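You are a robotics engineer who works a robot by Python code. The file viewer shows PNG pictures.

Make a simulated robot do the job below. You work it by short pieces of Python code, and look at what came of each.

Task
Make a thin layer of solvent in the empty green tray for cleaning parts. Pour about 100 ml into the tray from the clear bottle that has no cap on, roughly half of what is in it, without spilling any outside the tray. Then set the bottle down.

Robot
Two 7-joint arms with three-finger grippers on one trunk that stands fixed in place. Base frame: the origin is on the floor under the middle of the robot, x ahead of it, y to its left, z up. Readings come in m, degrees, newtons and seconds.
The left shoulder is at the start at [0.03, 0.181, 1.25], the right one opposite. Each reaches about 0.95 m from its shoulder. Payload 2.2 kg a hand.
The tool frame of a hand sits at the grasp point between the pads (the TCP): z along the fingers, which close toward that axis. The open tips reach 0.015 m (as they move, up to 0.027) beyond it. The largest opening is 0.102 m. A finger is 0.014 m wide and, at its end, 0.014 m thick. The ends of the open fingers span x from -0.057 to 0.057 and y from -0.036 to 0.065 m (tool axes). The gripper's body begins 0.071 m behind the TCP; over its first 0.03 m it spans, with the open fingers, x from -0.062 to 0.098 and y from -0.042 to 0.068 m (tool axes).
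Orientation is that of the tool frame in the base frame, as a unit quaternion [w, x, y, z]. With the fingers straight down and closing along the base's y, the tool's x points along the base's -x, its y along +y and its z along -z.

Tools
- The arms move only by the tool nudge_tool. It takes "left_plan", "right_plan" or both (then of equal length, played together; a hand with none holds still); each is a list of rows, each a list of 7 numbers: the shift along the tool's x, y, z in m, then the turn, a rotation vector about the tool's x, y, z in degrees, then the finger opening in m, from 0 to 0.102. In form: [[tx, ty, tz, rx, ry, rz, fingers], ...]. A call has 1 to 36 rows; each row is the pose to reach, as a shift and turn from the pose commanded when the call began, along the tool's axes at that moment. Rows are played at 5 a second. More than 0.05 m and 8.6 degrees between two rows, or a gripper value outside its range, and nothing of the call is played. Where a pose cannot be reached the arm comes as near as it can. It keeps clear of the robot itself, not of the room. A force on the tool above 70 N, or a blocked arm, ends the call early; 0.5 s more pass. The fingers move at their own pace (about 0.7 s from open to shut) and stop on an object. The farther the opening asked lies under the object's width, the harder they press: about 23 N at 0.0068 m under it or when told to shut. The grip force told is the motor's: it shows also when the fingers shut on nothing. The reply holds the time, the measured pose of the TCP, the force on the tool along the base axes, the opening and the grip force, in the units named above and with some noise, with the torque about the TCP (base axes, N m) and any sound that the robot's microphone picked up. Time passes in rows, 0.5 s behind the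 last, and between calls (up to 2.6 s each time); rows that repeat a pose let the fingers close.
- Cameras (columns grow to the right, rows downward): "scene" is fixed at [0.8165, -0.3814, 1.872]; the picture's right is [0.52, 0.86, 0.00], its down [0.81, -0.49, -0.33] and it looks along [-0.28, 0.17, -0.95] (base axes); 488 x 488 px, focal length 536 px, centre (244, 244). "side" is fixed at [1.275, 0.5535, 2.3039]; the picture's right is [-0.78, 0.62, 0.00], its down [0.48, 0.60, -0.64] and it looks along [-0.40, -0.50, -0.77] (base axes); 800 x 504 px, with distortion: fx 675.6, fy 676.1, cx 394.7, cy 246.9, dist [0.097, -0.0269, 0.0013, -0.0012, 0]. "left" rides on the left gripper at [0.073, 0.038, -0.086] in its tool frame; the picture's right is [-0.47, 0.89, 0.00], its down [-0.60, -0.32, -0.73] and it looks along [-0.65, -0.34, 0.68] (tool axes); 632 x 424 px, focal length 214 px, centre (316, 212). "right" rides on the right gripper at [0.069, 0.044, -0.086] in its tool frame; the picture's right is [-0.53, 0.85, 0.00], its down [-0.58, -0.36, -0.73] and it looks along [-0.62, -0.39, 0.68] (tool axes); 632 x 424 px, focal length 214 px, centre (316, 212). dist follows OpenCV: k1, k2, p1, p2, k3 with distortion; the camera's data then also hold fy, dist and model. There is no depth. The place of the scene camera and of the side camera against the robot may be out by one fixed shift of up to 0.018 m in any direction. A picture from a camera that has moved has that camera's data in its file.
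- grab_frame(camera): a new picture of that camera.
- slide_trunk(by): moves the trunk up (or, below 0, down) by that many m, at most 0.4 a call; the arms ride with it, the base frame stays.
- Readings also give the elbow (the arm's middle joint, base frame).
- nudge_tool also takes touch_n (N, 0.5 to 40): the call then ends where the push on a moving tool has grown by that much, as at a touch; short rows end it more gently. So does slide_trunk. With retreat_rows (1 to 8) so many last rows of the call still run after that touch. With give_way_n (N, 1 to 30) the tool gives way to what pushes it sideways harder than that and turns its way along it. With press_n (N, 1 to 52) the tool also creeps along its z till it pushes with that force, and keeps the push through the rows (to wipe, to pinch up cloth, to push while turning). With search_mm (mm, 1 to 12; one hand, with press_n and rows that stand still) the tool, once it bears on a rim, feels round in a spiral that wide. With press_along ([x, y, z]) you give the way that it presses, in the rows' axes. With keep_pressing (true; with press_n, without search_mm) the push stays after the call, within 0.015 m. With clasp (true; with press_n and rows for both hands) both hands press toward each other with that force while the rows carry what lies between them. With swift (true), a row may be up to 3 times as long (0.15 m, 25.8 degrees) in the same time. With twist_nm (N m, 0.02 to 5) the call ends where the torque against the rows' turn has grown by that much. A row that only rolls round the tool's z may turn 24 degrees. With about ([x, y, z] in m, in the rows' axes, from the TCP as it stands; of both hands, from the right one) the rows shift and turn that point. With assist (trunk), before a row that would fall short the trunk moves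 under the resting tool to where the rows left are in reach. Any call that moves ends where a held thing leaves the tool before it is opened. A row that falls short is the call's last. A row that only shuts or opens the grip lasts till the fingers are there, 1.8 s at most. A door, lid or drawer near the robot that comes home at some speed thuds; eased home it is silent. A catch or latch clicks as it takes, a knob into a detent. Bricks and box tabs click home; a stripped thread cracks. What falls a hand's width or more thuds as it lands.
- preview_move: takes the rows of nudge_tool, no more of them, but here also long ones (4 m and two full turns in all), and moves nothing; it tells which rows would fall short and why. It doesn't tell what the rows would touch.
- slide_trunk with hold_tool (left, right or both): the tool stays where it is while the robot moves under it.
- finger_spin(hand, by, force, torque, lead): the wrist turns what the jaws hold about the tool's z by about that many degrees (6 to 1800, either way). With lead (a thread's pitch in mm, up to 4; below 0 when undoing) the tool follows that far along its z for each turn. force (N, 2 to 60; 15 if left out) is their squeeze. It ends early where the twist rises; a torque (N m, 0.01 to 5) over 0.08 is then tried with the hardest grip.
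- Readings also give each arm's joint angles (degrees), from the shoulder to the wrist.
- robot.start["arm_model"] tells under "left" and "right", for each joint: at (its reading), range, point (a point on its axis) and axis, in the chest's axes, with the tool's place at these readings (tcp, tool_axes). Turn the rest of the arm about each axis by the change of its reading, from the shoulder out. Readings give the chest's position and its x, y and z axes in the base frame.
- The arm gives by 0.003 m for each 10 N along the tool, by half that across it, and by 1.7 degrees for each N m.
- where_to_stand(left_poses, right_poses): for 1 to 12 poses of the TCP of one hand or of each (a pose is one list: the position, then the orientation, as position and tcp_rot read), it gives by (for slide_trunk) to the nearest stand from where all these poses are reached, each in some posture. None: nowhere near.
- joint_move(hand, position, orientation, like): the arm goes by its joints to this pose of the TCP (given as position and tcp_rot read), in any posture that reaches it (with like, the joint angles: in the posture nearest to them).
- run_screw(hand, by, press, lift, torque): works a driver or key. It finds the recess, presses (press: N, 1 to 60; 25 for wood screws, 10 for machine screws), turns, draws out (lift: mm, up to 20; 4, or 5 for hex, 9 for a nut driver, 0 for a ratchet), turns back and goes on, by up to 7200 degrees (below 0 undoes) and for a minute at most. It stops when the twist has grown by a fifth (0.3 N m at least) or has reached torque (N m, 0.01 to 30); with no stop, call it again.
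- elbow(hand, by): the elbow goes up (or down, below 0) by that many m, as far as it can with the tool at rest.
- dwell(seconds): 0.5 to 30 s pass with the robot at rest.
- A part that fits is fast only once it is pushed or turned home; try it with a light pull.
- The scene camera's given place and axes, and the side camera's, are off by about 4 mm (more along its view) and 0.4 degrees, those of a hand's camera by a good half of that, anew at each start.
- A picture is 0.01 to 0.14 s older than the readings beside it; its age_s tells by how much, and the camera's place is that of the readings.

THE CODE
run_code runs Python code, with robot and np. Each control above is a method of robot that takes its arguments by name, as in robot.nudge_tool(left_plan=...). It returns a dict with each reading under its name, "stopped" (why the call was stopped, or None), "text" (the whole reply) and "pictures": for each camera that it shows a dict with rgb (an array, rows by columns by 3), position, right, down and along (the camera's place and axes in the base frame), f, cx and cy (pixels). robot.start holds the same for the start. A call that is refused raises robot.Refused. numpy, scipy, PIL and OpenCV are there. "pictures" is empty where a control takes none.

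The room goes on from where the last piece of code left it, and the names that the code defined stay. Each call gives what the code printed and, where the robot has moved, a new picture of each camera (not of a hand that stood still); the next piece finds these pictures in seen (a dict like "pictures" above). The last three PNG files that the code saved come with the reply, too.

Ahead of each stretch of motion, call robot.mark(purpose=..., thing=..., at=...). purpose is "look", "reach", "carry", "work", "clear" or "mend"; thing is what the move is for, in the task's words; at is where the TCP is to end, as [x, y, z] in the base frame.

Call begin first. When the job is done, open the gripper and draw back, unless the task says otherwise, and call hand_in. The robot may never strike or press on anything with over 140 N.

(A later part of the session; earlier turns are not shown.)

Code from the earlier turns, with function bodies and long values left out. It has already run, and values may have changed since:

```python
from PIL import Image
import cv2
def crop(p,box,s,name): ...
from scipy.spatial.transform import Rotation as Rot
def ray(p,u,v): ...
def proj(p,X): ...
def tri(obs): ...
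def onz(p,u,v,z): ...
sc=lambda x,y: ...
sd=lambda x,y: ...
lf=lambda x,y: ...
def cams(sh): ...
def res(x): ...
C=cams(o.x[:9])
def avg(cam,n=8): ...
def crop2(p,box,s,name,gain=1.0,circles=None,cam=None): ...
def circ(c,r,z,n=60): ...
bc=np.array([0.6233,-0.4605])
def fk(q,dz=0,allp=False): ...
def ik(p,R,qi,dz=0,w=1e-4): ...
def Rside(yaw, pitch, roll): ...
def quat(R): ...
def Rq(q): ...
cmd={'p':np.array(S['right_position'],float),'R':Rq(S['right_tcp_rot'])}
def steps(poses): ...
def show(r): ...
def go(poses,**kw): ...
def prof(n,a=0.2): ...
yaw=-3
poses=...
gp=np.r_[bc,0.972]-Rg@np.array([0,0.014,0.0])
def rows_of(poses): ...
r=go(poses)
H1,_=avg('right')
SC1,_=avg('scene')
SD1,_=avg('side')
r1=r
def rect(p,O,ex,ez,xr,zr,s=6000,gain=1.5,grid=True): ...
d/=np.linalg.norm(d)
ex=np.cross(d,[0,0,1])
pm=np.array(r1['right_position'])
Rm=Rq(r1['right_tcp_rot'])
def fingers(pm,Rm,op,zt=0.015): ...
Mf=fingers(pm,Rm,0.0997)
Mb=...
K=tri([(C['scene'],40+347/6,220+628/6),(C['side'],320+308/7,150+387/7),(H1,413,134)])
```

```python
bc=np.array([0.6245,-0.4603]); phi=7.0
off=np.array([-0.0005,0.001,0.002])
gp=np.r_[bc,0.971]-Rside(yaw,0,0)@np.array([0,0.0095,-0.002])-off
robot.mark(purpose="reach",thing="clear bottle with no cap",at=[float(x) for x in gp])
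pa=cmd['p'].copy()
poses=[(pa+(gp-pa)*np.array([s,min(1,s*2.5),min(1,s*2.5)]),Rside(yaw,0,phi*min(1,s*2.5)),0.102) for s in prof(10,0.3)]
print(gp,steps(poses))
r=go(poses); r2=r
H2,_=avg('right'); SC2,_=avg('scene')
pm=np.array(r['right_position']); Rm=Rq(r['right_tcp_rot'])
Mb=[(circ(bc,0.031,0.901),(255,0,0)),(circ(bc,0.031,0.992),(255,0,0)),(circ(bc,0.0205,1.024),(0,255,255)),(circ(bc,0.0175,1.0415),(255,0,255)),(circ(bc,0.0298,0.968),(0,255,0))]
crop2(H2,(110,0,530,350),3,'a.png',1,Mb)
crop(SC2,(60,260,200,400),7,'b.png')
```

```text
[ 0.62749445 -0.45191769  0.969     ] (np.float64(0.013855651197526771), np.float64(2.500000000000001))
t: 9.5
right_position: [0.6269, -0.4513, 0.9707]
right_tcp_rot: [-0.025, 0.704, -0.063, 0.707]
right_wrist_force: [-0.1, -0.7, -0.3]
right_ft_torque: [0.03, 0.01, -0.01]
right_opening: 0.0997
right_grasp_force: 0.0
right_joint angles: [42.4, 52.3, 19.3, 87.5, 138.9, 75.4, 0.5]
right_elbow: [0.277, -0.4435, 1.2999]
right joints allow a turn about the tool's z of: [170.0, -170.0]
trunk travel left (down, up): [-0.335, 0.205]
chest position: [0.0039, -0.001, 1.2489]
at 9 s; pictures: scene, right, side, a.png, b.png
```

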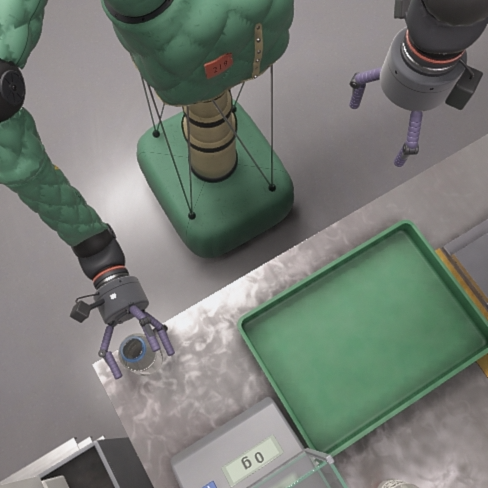

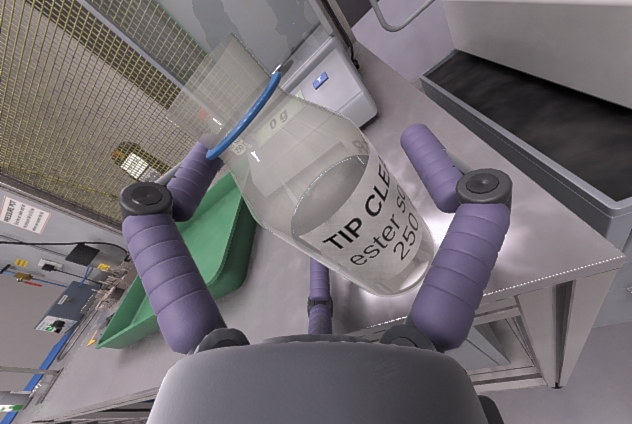

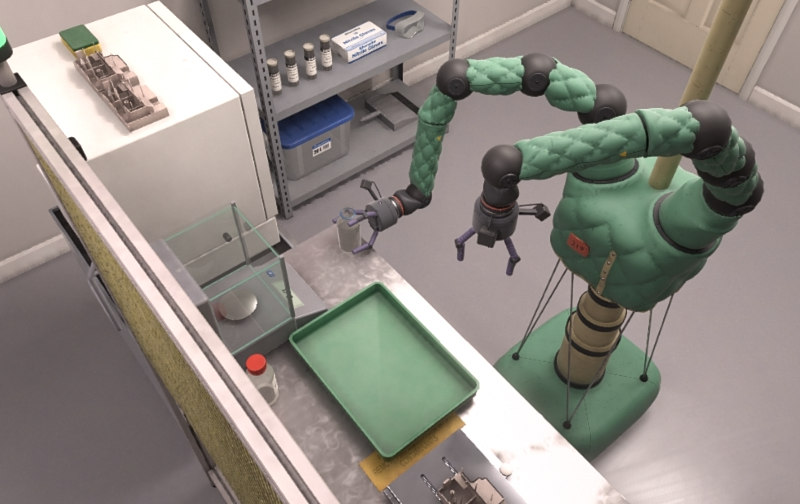

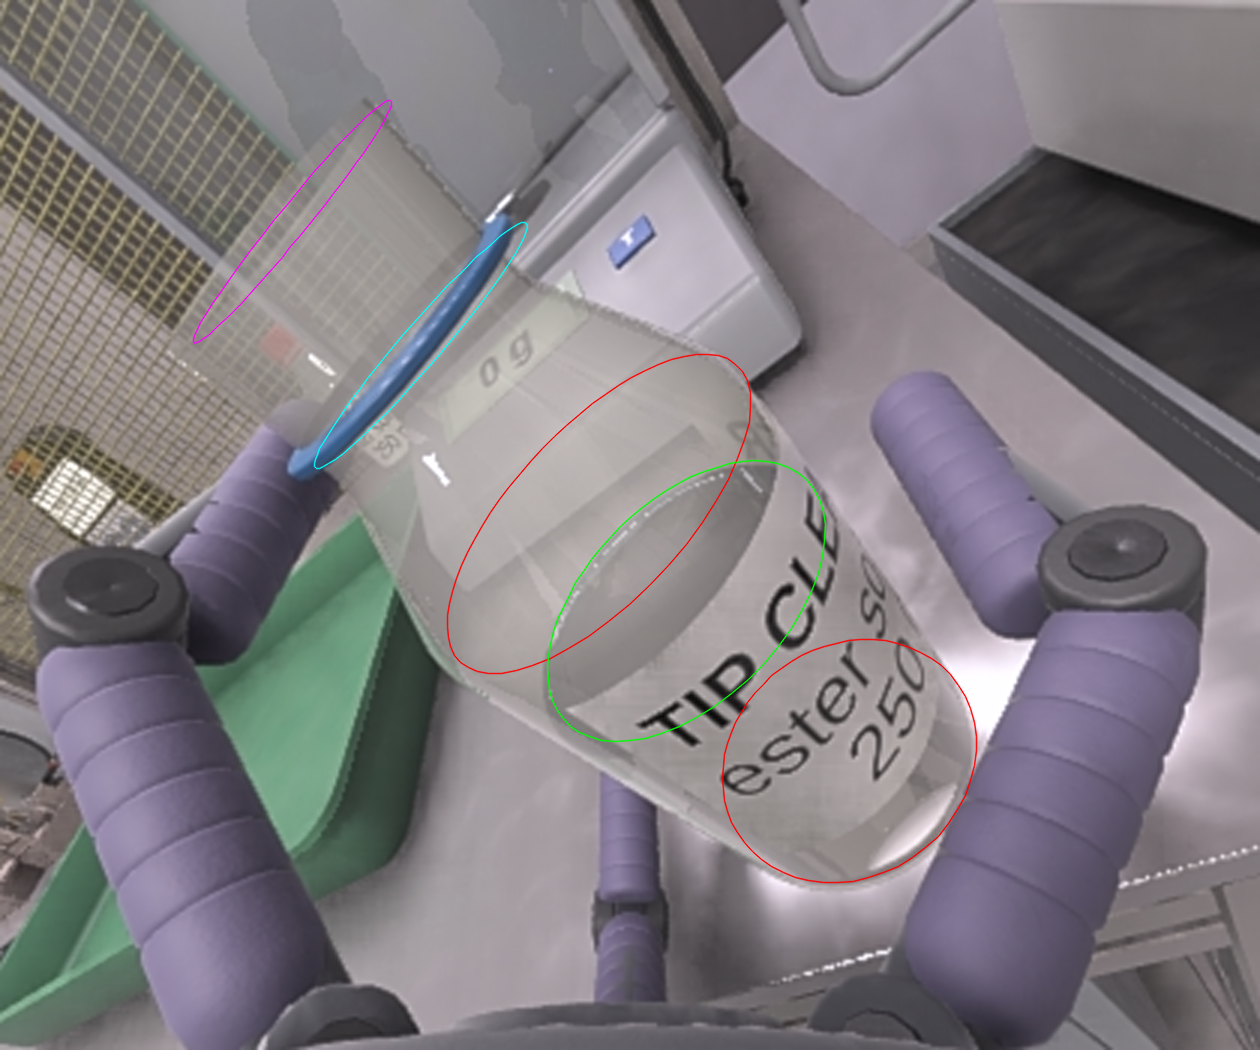

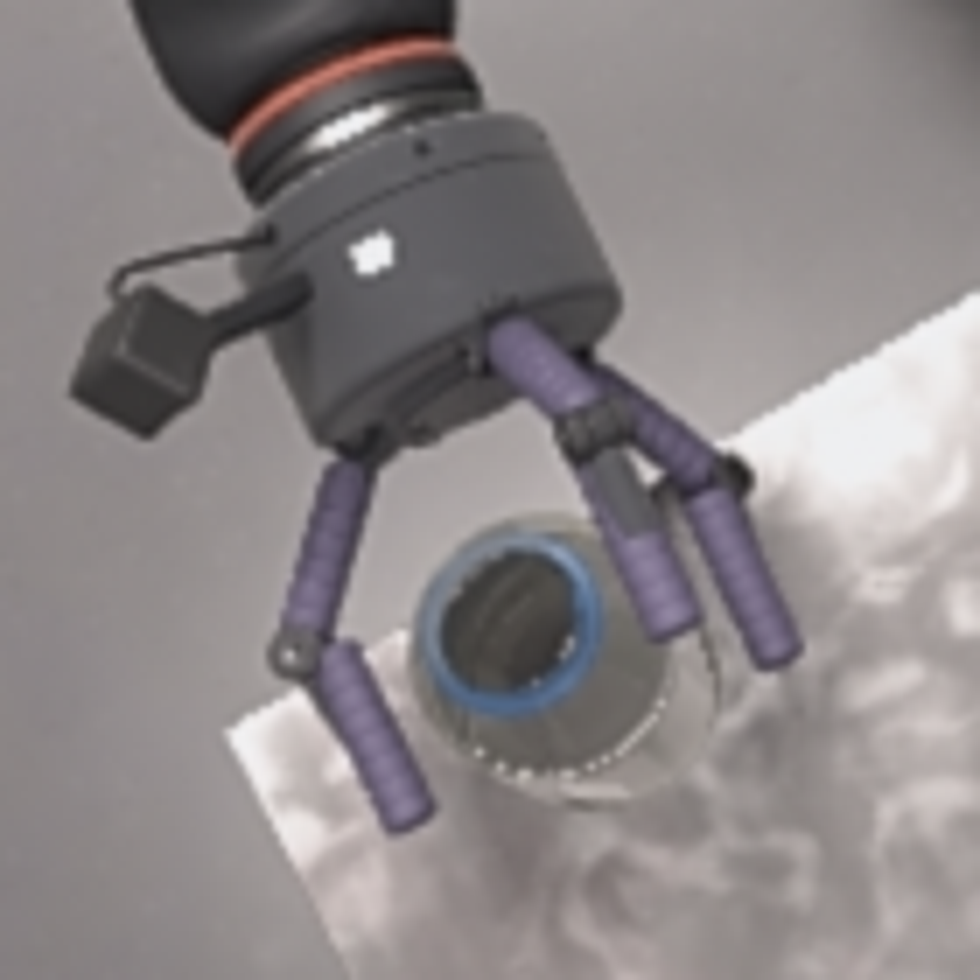

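```python
print({k:v for k,v in H2.items() if k!='rgb'})
d=np.r_[bc,0]-np.r_[H2['position'][:2],0]; print(np.linalg.norm(d)); d/=np.linalg.norm(d); ex=np.cross(d,[0,0,1]); print(d,ex)
Image.fromarray(rect(H2,np.r_[bc,0.9],ex,np.array([0,0,1.]),(-0.07,0.07),(-0.08,0.155),s=5500,gain=2)).save('a.png')
pm=np.array(r2['right_position']); Rm=Rq(r2['right_tcp_rot'])
print(Rm.T@(H2['position']-pm), Rq(r1['right_tcp_rot']).T@(H1['position']-np.array(r1['right_position'])))
crop2(SC2,(90,310,190,400),10,'b.png',1,fingers(pm,Rm,0.0997)+Mb,C['scene'])
```

```text
{'position': array([ 0.5372, -0.4984,  1.0344]), 'right': array([-0.0424, -0.7725, -0.6336]), 'down': array([-0.7046,  0.4727, -0.5292]), 'along': array([ 0.7083,  0.4241, -0.5643]), 'f': 213.9, 'cx': 316.0, 'cy': 212.0, 'age_s': 0.046}
0.09525177163706726
[0.91651839 0.39999256 0.        ] [ 0.39999256 -0.91651839  0.        ]
[ 0.06972838  0.04353655 -0.08697536] [ 0.06836582  0.04452696 -0.08648834]
at 9 s; pictures: a.png, b.png
```

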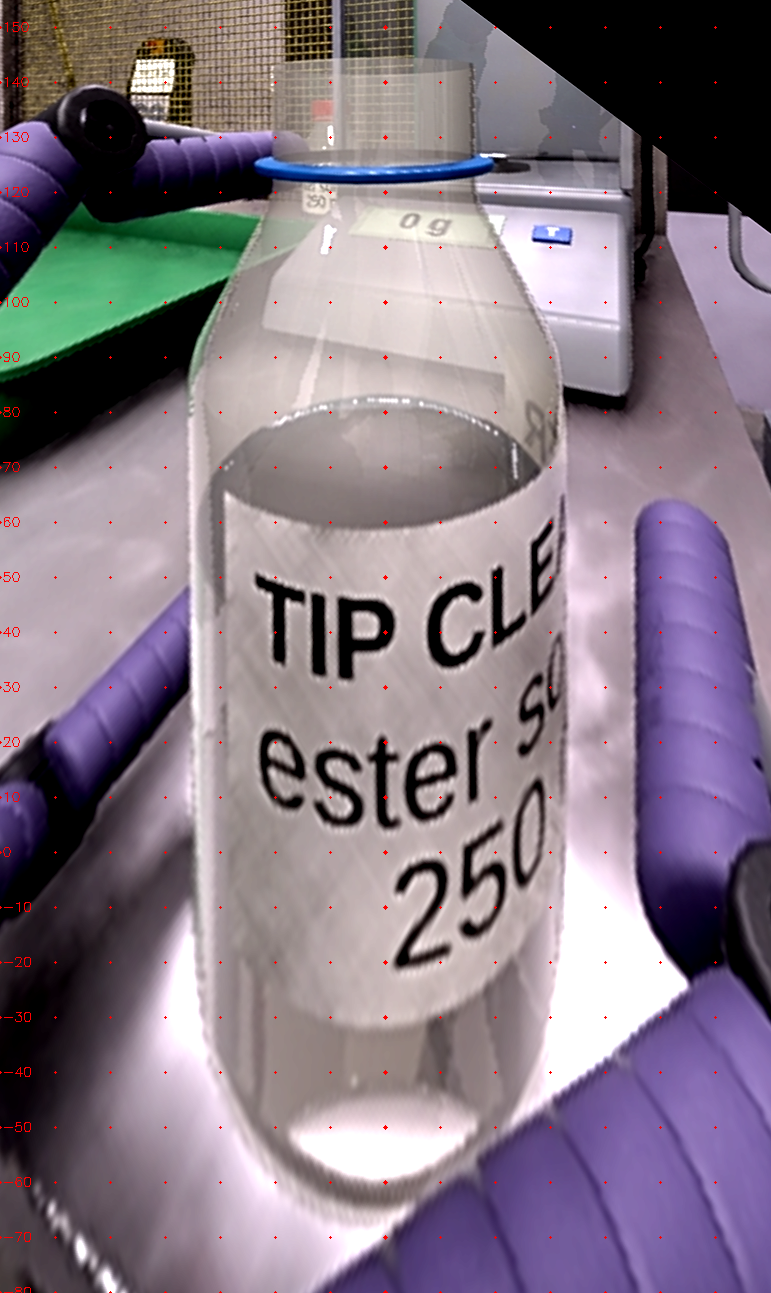

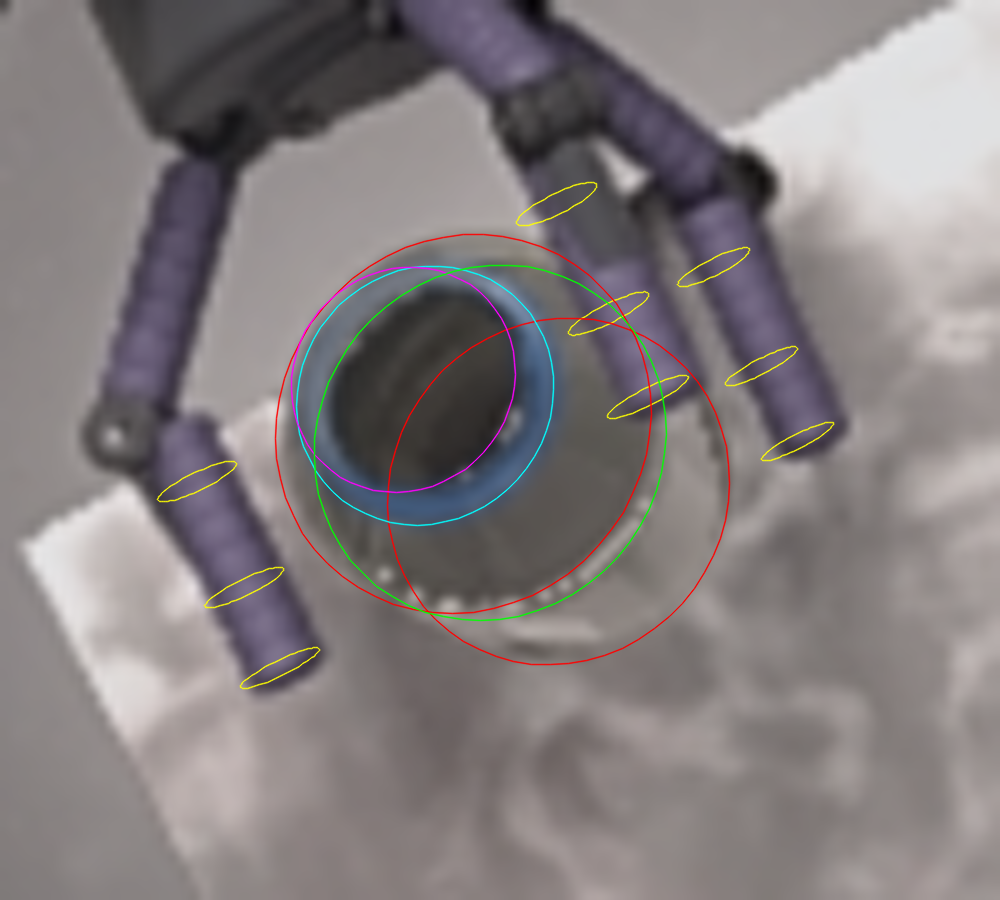

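```python
G=0.068
poses=[(cmd['p'],cmd['R'],g) for g in (0.093,0.087,0.083,0.079,0.074,G,G,G)]
r=go(poses); r3=r
H3,_=avg('right'); SC3,_=avg('scene')
Image.fromarray(rect(H3,np.r_[bc,0.9],ex,np.array([0,0,1.]),(-0.07,0.07),(-0.08,0.155),s=5500,gain=2)).save('a.png')
pm=np.array(r['right_position']); Rm=Rq(r['right_tcp_rot'])
crop2(SC3,(90,310,190,400),10,'b.png',1,fingers(pm,Rm,r['right_opening'])+Mb,C['scene'])
```

```text
t: 11.5
right_position: [0.6276, -0.4512, 0.9717]
right_tcp_rot: [-0.025, 0.704, -0.064, 0.707]
right_wrist_force: [0.2, -0.3, 0.5]
right_mean force: [0.22, 0.02, 0.1]
right_ft_torque: [-0.07, -0.11, 0.02]
right_opening: 0.0765
right_grasp_force: 22.1
right_joint angles: [42.5, 52.1, 19.3, 87.6, 138.9, 75.3, 0.5]
right_elbow: [0.2794, -0.4426, 1.3051]
right joints allow a turn about the tool's z of: [170.0, -170.0]
trunk travel left (down, up): [-0.335, 0.205]
chest position: [0.0042, -0.0015, 1.25]
at 12 s; pictures: scene, right, side, a.png, b.png
```

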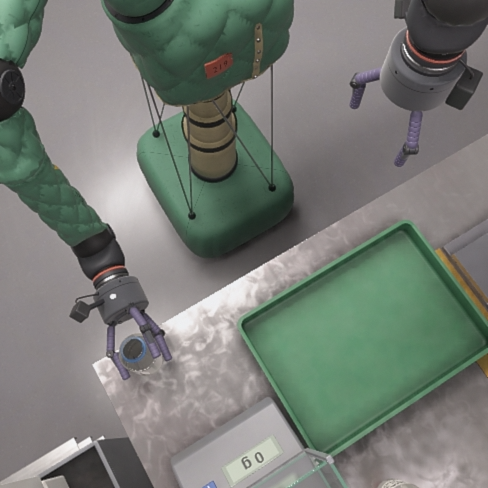

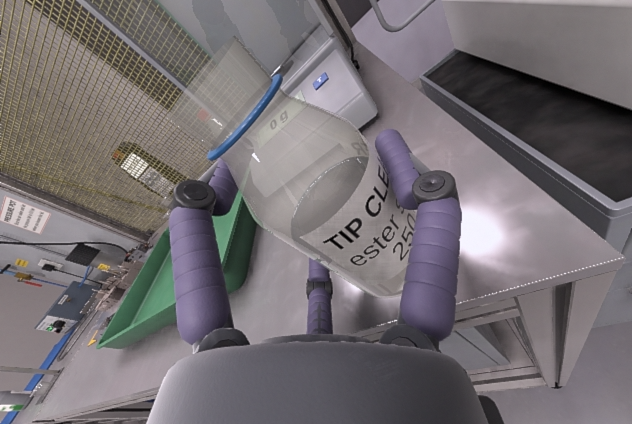

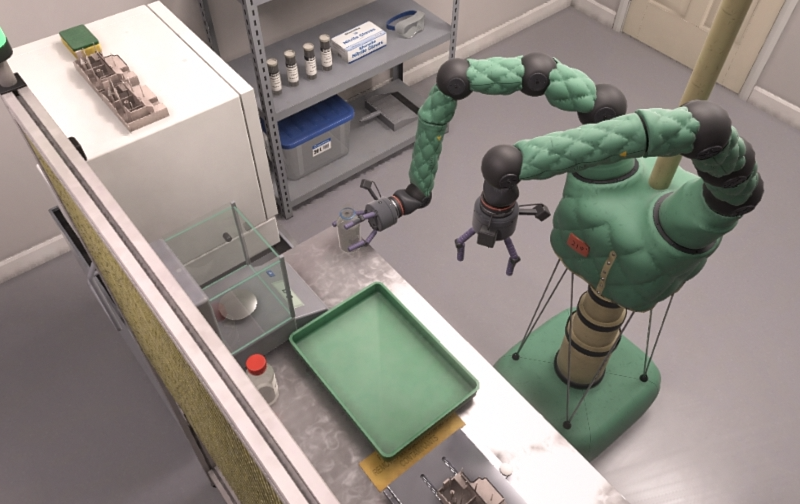

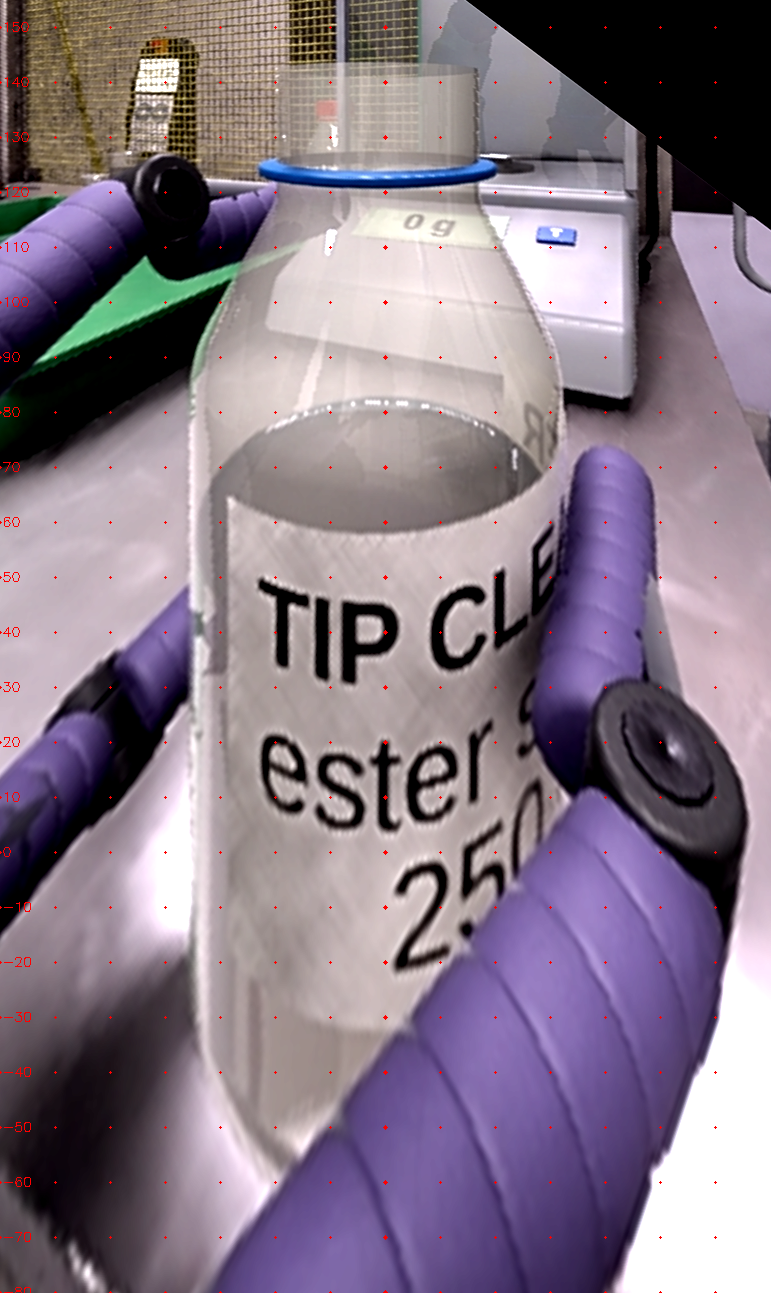

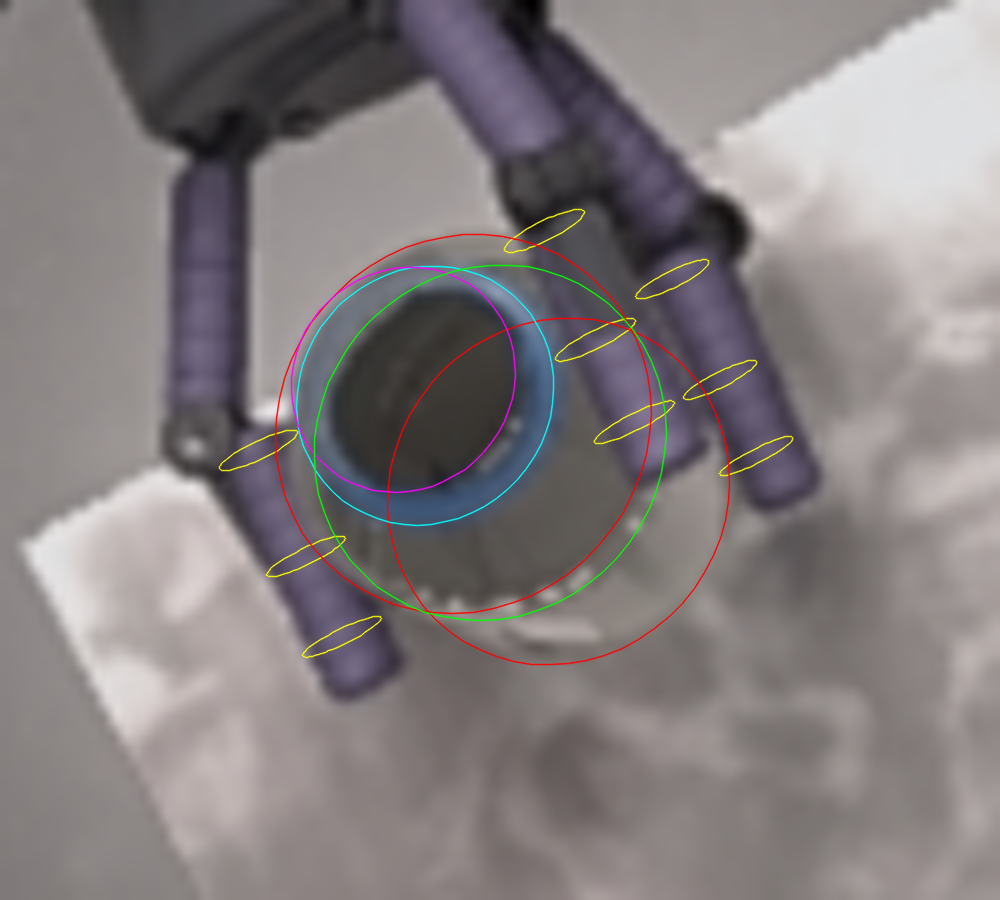

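```python
hp=np.array([0.002,0.005,0.088,0.094,0.098,0.108,0.118,0.121,0.140]); rp=np.array([0.027,0.0297,0.0297,0.0282,0.0263,0.021,0.0165,0.016,0.016])
hh=np.linspace(0.002,0.14,1400); rr=np.interp(hh,hp,rp); dh=hh[1]-hh[0]
def vol(theta,level=None,rr=rr,rl=0.016):
    # level: height of the surface over the base centre; default at the lip
    t=np.radians(max(theta,1e-3))
    if level is None: level=0.14*np.cos(t)-rl*np.sin(t)
    a=np.clip((level-hh*np.cos(t))/np.sin(t)/rr,-1,1)
    return float(np.sum(rr**2*(np.pi/2+np.arcsin(a)+a*np.sqrt(1-a*a)))*dh*1e6)
print('start',vol(0,0.0665),'full',vol(0))
for th in range(50,94,2): print(th,round(vol(th)),round(vol(th,rr=rr*0+0.0297)),round(vol(th,rr=rr*0+0.0297,rl=0.0297)))
# bottle in the tool frame
pm3=np.array(r3['right_position']); Rm3=Rq(r3['right_tcp_rot'])
grasp_cmd=(cmd['p'].copy(),cmd['R'].copy())
b0=np.array([0.6225,-0.4603,0.9015])
Rgc=grasp_cmd[1]
base_t=Rgc.T@(b0-pm3); ax_t=Rgc.T@np.array([0,0,1.]); left_t=Rgc.T@(Rside(yaw,0,0)@np.array([0,-1,0.]))
lip_t=base_t+0.14*ax_t+0.0165*left_t
print(base_t,ax_t,lip_t)
```

```text
start 178.0162077514959 full 309.30959494408444
50 290 327 284
52 287 322 277
54 283 318 269
56 279 313 261
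58 275 307 251
60 269 301 240
62 263 294 228
64 256 286 214
66 248 277 198
68 238 266 179
70 226 253 159
72 211 238 139
74 194 220 119
76 176 201 99
78 157 181 80
80 137 161 62
82 118 141 45
84 100 121 30
86 81 102 16
88 64 84 6
90 48 67 0
92 33 51 0
[-0.06853672  0.01783994 -0.00461675] [ 9.92546152e-01 -1.21869343e-01  4.33680869e-19] [ 0.0684089  -0.01559878 -0.00461675]
at 12 s; pictures: none, as the robot has not moved
```

```python
def Rb(yw,th,psi):
    return Rot.from_euler('ZXZ',[yw,-th,psi],degrees=True).as_matrix()@Rside(0,0,phi)
print(np.abs(Rb(yaw,0,0)-Rgc).max())
e1=left_t; e2=np.cross(ax_t,e1); tt=np.linspace(0,2*np.pi,24)
bott=np.concatenate([base_t+h*ax_t+R_*(np.outer(np.cos(tt),e1)+np.outer(np.sin(tt),e2)) for h,R_ in ((0,0.031),(0.045,0.031),(0.09,0.031),(0.124,0.021),(0.14,0.018))])
hand=np.concatenate([circ((0,0),0.043,z,24) for z in (-0.071,-0.1,-0.13,-0.16,-0.19,-0.23,-0.26)]+[circ(0.053*np.array([np.cos(a),np.sin(a)]),0.008,z,8) for a in np.radians([90,210,330]) for z in (0.025,-0.03)]+[np.array([[-0.065,y,z] for y in (0.01,0.05) for z in (-0.07,-0.11)])])
def clear(p,R):
    W=np.r_[bott,hand]@R.T+p; g=np.full(len(W),0.902)
    out=(W[:,0]>0.645)&(W[:,0]<0.94)&(W[:,1]>-0.30)&(W[:,1]<0.105); inn=(W[:,0]>0.685)&(W[:,0]<0.90)&(W[:,1]>-0.262)&(W[:,1]<0.065)
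    g[out]=0.942; g[inn]=0.906; g[(W[:,0]>0.78)&(W[:,1]<-0.29)]=0.98; g[(W[:,0]>0.88)&(W[:,1]<-0.28)]=1.22
    return (W[:,2]-g).min()
YW,PSI=10,18
def lip_at(th): return np.array([0.775,-0.115,np.interp(th,[0,30,55,76,90],[1.11,1.07,1.015,0.975,0.968])])
def pour_pose(th):
    R=Rb(YW,th,PSI); return lip_at(th)-R@lip_t,R
def sm(x): x=np.clip(x,0,1); return x*x*(3-2*x)
def bez(Ps,s):
    Ps=[np.array(p,float) for p in Ps]
    while len(Ps)>1: Ps=[a+(b-a)*s for a,b in zip(Ps,Ps[1:])]
    return Ps[0]
TH1=58
pe,Re=pour_pose(TH1); g0=grasp_cmd[0]
def carry(s):
    p=bez([g0,g0+[0,0,0.09],[0.655,-0.33,1.085],pe+[-0.03,-0.05,0.045],pe],s)
    w=sm((s-0.08)/0.85)
    return p,Rb(yaw+(YW-yaw)*w,TH1*np.clip((s-0.45)/0.55,0,1)**1.6,PSI*w)
poses=[(*carry(s),G) for s in prof(30,0.3)]
more=[(*pour_pose(t),G) for t in (65,72,78,84,90)]
print(steps(poses))
q=np.array(r3['right_joint angles'])
for p,R,g in poses+more:
    q,e=ik(p,R,q); print(p.round(3),'tilt',round(np.degrees(np.arccos(min(1,(R@ax_t)[2])))),'lip',(p+R@lip_t).round(3),'clr',round(clear(p,R),3),q.round(0),round(e,4))
print(fk(q,allp=True)[2].round(2))
pv=robot.preview_move(right_plan=rows_of(poses+more)); print(pv['text'])
```

```text
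1.1102230246251565e-16
(np.float64(0.02155379933593978), np.float64(5.980944628962748))
[ 0.627 -0.452  0.97 ] tilt 0 lip [ 0.623 -0.445  1.04 ] clr -0.003 [ 42.  53.  19.  86. 139.  75.   1.] 0.0
[ 0.628 -0.452  0.973] tilt 0 lip [ 0.623 -0.444  1.043] clr 0.0 [ 42.  53.  19.  87. 139.  75.   1.] 0.0
[ 0.628 -0.452  0.977] tilt 0 lip [ 0.623 -0.444  1.047] clr 0.005 [ 42.  52.  19.  87. 139.  75.   1.] 0.0
[ 0.628 -0.451  0.984] tilt 0 lip [ 0.624 -0.443  1.053] clr 0.011 [ 42.  51.  19.  88. 139.  74.   1.] 0.0
[ 0.628 -0.449  0.991] tilt 0 lip [ 0.624 -0.441  1.061] clr 0.018 [ 42.  50.  19.  89. 139.  74.   1.] 0.0
[ 0.629 -0.446  1.   ] tilt 0 lip [ 0.625 -0.438  1.07 ] clr 0.027 [ 41.  49.  19.  90. 140.  74.   1.] 0.0
[ 0.631 -0.441  1.009] tilt 0 lip [ 0.626 -0.433  1.079] clr 0.036 [ 40.  47.  19.  91. 140.  74.   1.] 0.0
[ 0.633 -0.434  1.019] tilt 0 lip [ 0.629 -0.426  1.088] clr 0.046 [ 39.  46.  19.  93. 141.  73.   1.] 0.0
[ 0.637 -0.424  1.028] tilt 0 lip [ 0.632 -0.416  1.098] clr 0.055 [ 38.  45.  19.  94. 140.  73.   1.] 0.0
[ 0.642 -0.411  1.036] tilt 0 lip [ 0.637 -0.404  1.106] clr 0.063 [ 37.  44.  19.  94. 140.  72.   1.] 0.0
[ 0.648 -0.397  1.042] tilt 0 lip [ 0.643 -0.39   1.112] clr 0.069 [ 36.  44.  19.  94. 139.  72.   2.] 0.0
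[ 0.655 -0.382  1.046] tilt 0 lip [ 0.649 -0.376  1.116] clr 0.074 [ 35.  44.  19.  94. 138.  71.   2.] 0.0
[ 0.663 -0.366  1.049] tilt 0 lip [ 0.657 -0.36   1.118] clr 0.076 [ 33.  44.  18.  94. 137.  70.   3.] 0.0
[ 0.672 -0.349  1.05 ] tilt 0 lip [ 0.666 -0.343  1.119] clr 0.077 [ 32.  45.  18.  93. 135.  69.   4.] 0.0
[ 0.682 -0.332  1.049] tilt 1 lip [ 0.676 -0.325  1.118] clr 0.056 [ 31.  46.  18.  91. 134.  68.   4.] 0.0
[ 0.692 -0.315  1.046] tilt 4 lip [ 0.686 -0.305  1.116] clr 0.033 [ 29.  48.  17.  90. 132.  66.   3.] 0.0
[ 0.704 -0.297  1.043] tilt 7 lip [ 0.696 -0.283  1.111] clr 0.028 [ 28.  49.  17.  88. 131.  64.   1.] 0.0
[ 0.715 -0.28   1.038] tilt 11 lip [ 0.707 -0.262  1.105] clr 0.023 [ 26.  51.  16.  86. 129.  62.  -1.] 0.0
[ 0.727 -0.263  1.031] tilt 15 lip [ 0.718 -0.24   1.097] clr 0.017 [ 25.  52.  15.  84. 128.  60.  -4.] 0.0
[ 0.739 -0.247  1.024] tilt 21 lip [ 0.729 -0.218  1.088] clr 0.013 [ 23.  54.  15.  81. 127.  57.  -8.] 0.0
[ 0.751 -0.231  1.016] tilt 26 lip [ 0.739 -0.197  1.077] clr 0.01 [ 22.  56.  15.  79. 127.  54. -12.] 0.0
[ 0.762 -0.217  1.008] tilt 32 lip [ 0.748 -0.177  1.065] clr 0.01 [ 20.  57.  14.  77. 128.  51. -17.] 0.0
[ 0.77  -0.206  1.001] tilt 38 lip [ 0.756 -0.161  1.053] clr 0.012 [ 18.  58.  14.  75. 129.  48. -23.] 0.0
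[ 0.777 -0.197  0.995] tilt 43 lip [ 0.762 -0.147  1.042] clr 0.016 [ 17.  59.  15.  74. 131.  46. -29.] 0.0
[ 0.782 -0.19   0.989] tilt 47 lip [ 0.766 -0.137  1.033] clr 0.019 [ 16.  60.  15.  73. 133.  45. -34.] 0.0
[ 0.786 -0.184  0.985] tilt 51 lip [ 0.77  -0.128  1.024] clr 0.015 [ 15.  60.  15.  72. 136.  44. -39.] 0.0
[ 0.789 -0.18   0.981] tilt 54 lip [ 0.772 -0.122  1.018] clr 0.012 [ 15.  61.  16.  71. 137.  43. -43.] 0.0
[ 0.791 -0.177  0.979] tilt 56 lip [ 0.774 -0.118  1.013] clr 0.01 [ 14.  61.  16.  71. 139.  42. -46.] 0.0
[ 0.792 -0.175  0.977] tilt 58 lip [ 0.775 -0.116  1.01 ] clr 0.009 [ 14.  61.  16.  70. 140.  42. -48.] 0.0
[ 0.792 -0.175  0.977] tilt 58 lip [ 0.775 -0.115  1.009] clr 0.009 [ 14.  61.  16.  70. 140.  42. -48.] 0.0
[ 0.793 -0.178  0.971] tilt 65 lip [ 0.775 -0.115  0.996] clr 0.006 [ 14.  61.  17.  70. 143.  41. -58.] 0.0
[ 0.793 -0.181  0.966] tilt 72 lip [ 0.775 -0.115  0.983] clr 0.003 [ 13.  61.  18.  69. 147.  40. -67.] 0.0
[ 0.794 -0.182  0.965] tilt 78 lip [ 0.775 -0.115  0.974] clr 0.005 [ 13.  60.  19.  69. 151.  40. -76.] 0.0
[ 0.794 -0.183  0.969] tilt 84 lip [ 0.775 -0.115  0.971] clr 0.013 [ 12.  59.  20.  69. 155.  40. -84.] 0.0
[ 0.794 -0.183  0.973] tilt 90 lip [ 0.775 -0.115  0.968] clr 0.022 [ 11.  58.  21.  70. 159.  40. -93.] 0.0
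[[ 0.03 -0.12  1.09]
 [ 0.03 -0.18  1.25]
 [ 0.19 -0.24  1.33]
 [ 0.37 -0.28  1.32]
 [ 0.46 -0.27  1.24]
 [ 0.58 -0.22  1.04]
 [ 0.65 -0.21  1.02]]
every row is in reach
at 12 s; pictures: scene, side
```

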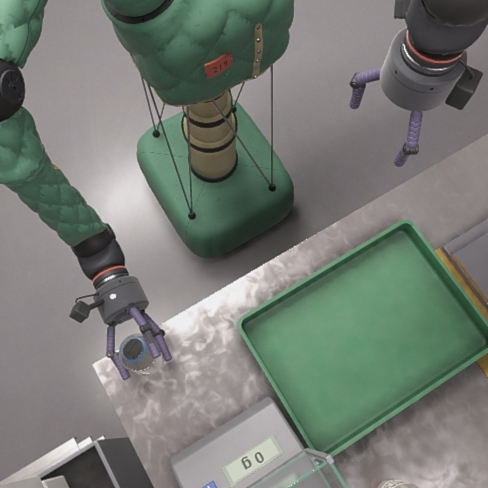

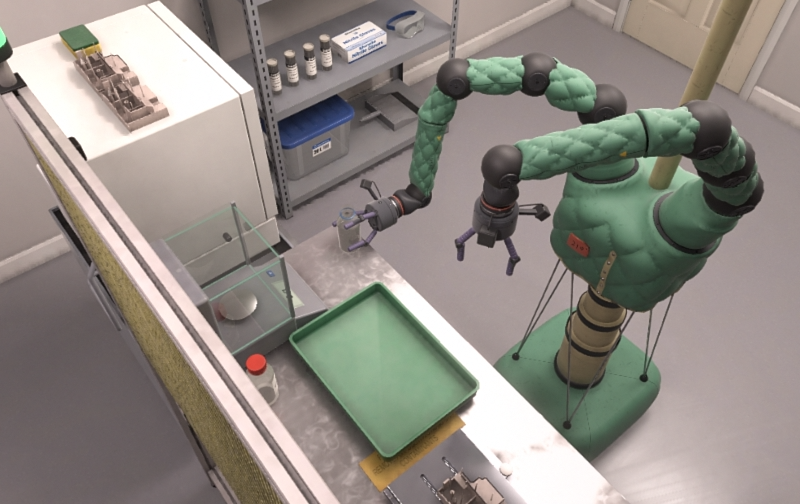

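```python
YW,PSI=18,18
def lip_at(th): return np.array([0.78,-0.11,np.interp(th,[0,30,55,76,90],[1.13,1.09,1.037,0.995,0.975])])
pe,Re=pour_pose(TH1)
def carry(s):
    p=bez([g0,g0+[0,0,0.10],[0.655,-0.34,1.10],pe+[-0.03,-0.05,0.055],pe],s)
    w=sm((s-0.08)/0.85)
    return p,Rb(yaw+(YW-yaw)*w,TH1*np.clip((s-0.45)/0.55,0,1)**1.6,PSI*w)
poses=[(*carry(s),G) for s in prof(30,0.3)]
more=[(*pour_pose(t),G) for t in (65,72,78,84,90)]
print(steps(poses))
q=np.array(r3['right_joint angles'])
for p,R,g in poses+more:
    q,e=ik(p,R,q); print(p.round(3),'tilt',round(np.degrees(np.arccos(min(1,(R@ax_t)[2])))),'lip',(p+R@lip_t).round(3),'clr',round(clear(p,R),3),q.round(0),round(e,4))
pv=robot.preview_move(right_plan=rows_of(poses+more)); print(pv['text'])
```

```text
(np.float64(0.0227596176191269), np.float64(6.0663706492413185))
[ 0.627 -0.452  0.97 ] tilt 0 lip [ 0.623 -0.445  1.04 ] clr -0.003 [ 42.  53.  19.  87. 139.  75.   1.] 0.0
[ 0.628 -0.452  0.973] tilt 0 lip [ 0.623 -0.444  1.043] clr 0.001 [ 42.  53.  19.  87. 139.  75.   1.] 0.0
[ 0.628 -0.452  0.978] tilt 0 lip [ 0.623 -0.444  1.048] clr 0.006 [ 42.  52.  19.  88. 139.  74.   1.] 0.0
[ 0.628 -0.451  0.985] tilt 0 lip [ 0.624 -0.443  1.055] clr 0.013 [ 42.  51.  19.  88. 139.  74.   1.] 0.0
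[ 0.628 -0.449  0.994] tilt 0 lip [ 0.624 -0.442  1.063] clr 0.021 [ 41.  50.  19.  89. 139.  74.   1.] 0.0
[ 0.629 -0.446  1.003] tilt 0 lip [ 0.625 -0.439  1.073] clr 0.031 [ 41.  48.  19.  91. 140.  74.   1.] 0.0
[ 0.631 -0.442  1.014] tilt 0 lip [ 0.626 -0.434  1.084] clr 0.041 [ 40.  47.  19.  92. 140.  74.   1.] 0.0
[ 0.633 -0.435  1.025] tilt 0 lip [ 0.629 -0.427  1.095] clr 0.052 [ 39.  45.  19.  93. 140.  73.   1.] 0.0
[ 0.637 -0.425  1.036] tilt 0 lip [ 0.633 -0.418  1.105] clr 0.063 [ 38.  44.  19.  94. 140.  72.   1.] 0.0
[ 0.642 -0.413  1.045] tilt 0 lip [ 0.638 -0.406  1.115] clr 0.073 [ 37.  43.  19.  95. 139.  71.   2.] 0.0
[ 0.649 -0.399  1.053] tilt 0 lip [ 0.644 -0.393  1.123] clr 0.08 [ 36.  43.  18.  95. 137.  70.   3.] 0.0
[ 0.656 -0.384  1.059] tilt 0 lip [ 0.651 -0.378  1.129] clr 0.086 [ 35.  43.  18.  95. 135.  69.   4.] 0.0
[ 0.665 -0.368  1.063] tilt 0 lip [ 0.659 -0.362  1.133] clr 0.09 [ 34.  43.  17.  94. 133.  68.   6.] 0.0
[ 0.675 -0.351  1.065] tilt 0 lip [ 0.669 -0.345  1.135] clr 0.093 [ 33.  44.  17.  93. 130.  67.   8.] 0.0
[ 0.686 -0.333  1.066] tilt 1 lip [ 0.679 -0.326  1.136] clr 0.074 [ 31.  45.  16.  91. 128.  66.   8.] 0.0
[ 0.698 -0.315  1.065] tilt 4 lip [ 0.69  -0.306  1.135] clr 0.052 [ 30.  47.  15.  89. 125.  64.   8.] 0.0
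[ 0.71  -0.297  1.063] tilt 7 lip [ 0.701 -0.284  1.132] clr 0.049 [ 28.  48.  14.  87. 123.  62.   7.] 0.0
[ 0.723 -0.279  1.059] tilt 11 lip [ 0.713 -0.262  1.127] clr 0.044 [ 27.  50.  13.  84. 120.  60.   6.] 0.0
[ 0.736 -0.261  1.054] tilt 15 lip [ 0.724 -0.239  1.12 ] clr 0.039 [ 25.  52.  13.  81. 118.  58.   4.] 0.0
[ 0.749 -0.243  1.048] tilt 21 lip [ 0.735 -0.216  1.111] clr 0.014 [ 23.  54.  12.  79. 116.  55.   2.] 0.0
[ 0.762 -0.227  1.041] tilt 26 lip [ 0.745 -0.194  1.101] clr 0.016 [ 22.  56.  11.  76. 114.  52.  -1.] 0.0
[ 0.773 -0.212  1.033] tilt 32 lip [ 0.754 -0.174  1.089] clr 0.039 [ 20.  58.  11.  74. 113.  50.  -6.] 0.0
[ 0.782 -0.2    1.026] tilt 38 lip [ 0.762 -0.157  1.078] clr 0.041 [ 19.  59.  11.  72. 114.  47. -10.] 0.0
[ 0.79  -0.19   1.019] tilt 43 lip [ 0.768 -0.143  1.066] clr 0.045 [ 17.  60.  11.  70. 115.  45. -15.] 0.0
[ 0.795 -0.182  1.013] tilt 47 lip [ 0.772 -0.132  1.056] clr 0.043 [ 16.  61.  11.  69. 117.  43. -21.] 0.0
[ 0.799 -0.176  1.008] tilt 51 lip [ 0.775 -0.123  1.047] clr 0.038 [ 16.  61.  12.  68. 119.  41. -25.] 0.0
[ 0.802 -0.172  1.004] tilt 54 lip [ 0.778 -0.117  1.04 ] clr 0.035 [ 15.  62.  12.  68. 120.  40. -29.] 0.0
[ 0.804 -0.169  1.001] tilt 56 lip [ 0.779 -0.113  1.035] clr 0.033 [ 15.  62.  13.  67. 121.  40. -32.] 0.0
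[ 0.805 -0.167  0.999] tilt 58 lip [ 0.78  -0.111  1.032] clr 0.031 [ 14.  62.  13.  67. 122.  39. -34.] 0.0
[ 0.805 -0.167  0.999] tilt 58 lip [ 0.78  -0.11   1.031] clr 0.031 [ 14.  62.  13.  67. 122.  39. -34.] 0.0
[ 0.807 -0.17   0.992] tilt 65 lip [ 0.78  -0.11   1.017] clr 0.027 [ 14.  62.  15.  66. 126.  38. -44.] 0.0
[ 0.807 -0.173  0.987] tilt 72 lip [ 0.78  -0.11   1.003] clr 0.024 [ 14.  61.  16.  65. 129.  37. -53.] 0.0
[ 0.808 -0.174  0.983] tilt 78 lip [ 0.78  -0.11   0.992] clr 0.023 [ 13.  60.  18.  65. 133.  36. -62.] 0.0
[ 0.808 -0.175  0.982] tilt 84 lip [ 0.78  -0.11   0.984] clr 0.026 [ 13.  60.  20.  64. 137.  36. -71.] 0.0
[ 0.808 -0.174  0.98 ] tilt 90 lip [ 0.78  -0.11   0.975] clr 0.029 [ 12.  59.  21.  64. 142.  36. -81.] 0.0
every row is in reach
at 12 s; pictures: scene, side
```

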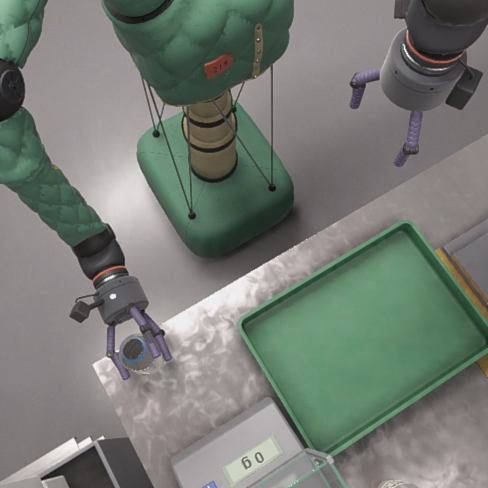

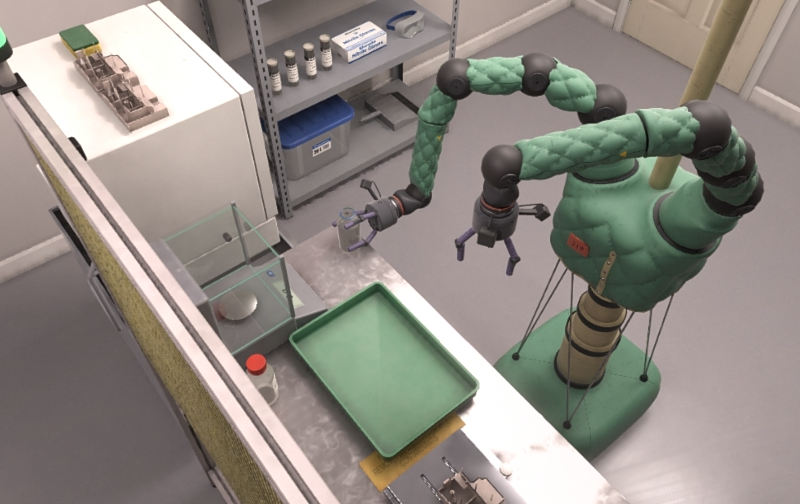

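```python
robot.mark(purpose="carry",thing="clear bottle with no cap",at=[float(x) for x in pe])
r=go(poses); r4=r
w0=robot.dwell(seconds=3); show(w0)
H4,_=avg('right')
crop2(H4,(110,0,530,350),3,'a.png',1.3)
crop2(H3,(110,0,530,350),3,'b.png',1.3)
```

```text
t: 18.2
right_position: [0.8049, -0.1659, 0.9998]
right_tcp_rot: [0.113, 0.619, 0.497, 0.597]
right_wrist_force: [-0.7, 0.3, -1.8]
right_ft_torque: [0.04, 0.01, -0.01]
right_opening: 0.0765
right_grasp_force: 22.3
right_joint angles: [14.2, 61.9, 10.3, 70.7, 123.5, 40.0, -35.7]
right_elbow: [0.3744, -0.3, 1.3239]
right joints allow a turn about the tool's z of: [200.0, -140.0]
trunk travel left (down, up): [-0.335, 0.205]
chest position: [0.0062, -0.0025, 1.2472]
t: 21.2
right_position: [0.8049, -0.1661, 0.9997]
right_tcp_rot: [0.113, 0.619, 0.497, 0.598]
right_wrist_force: [-0.2, 0.1, -2.5]
right_mean force: [-0.02, 0.0, -2.03]
right_ft_torque: [0.07, -0.01, 0.02]
right_opening: 0.0765
right_grasp_force: 21.8
right_joint angles: [14.2, 61.9, 10.3, 70.7, 123.5, 40.1, -35.8]
right_elbow: [0.3748, -0.2999, 1.3238]
trunk travel left (down, up): [-0.335, 0.205]
chest position: [0.0063, -0.0025, 1.2472]
at 21 s; pictures: scene, right, side, a.png, b.png
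```

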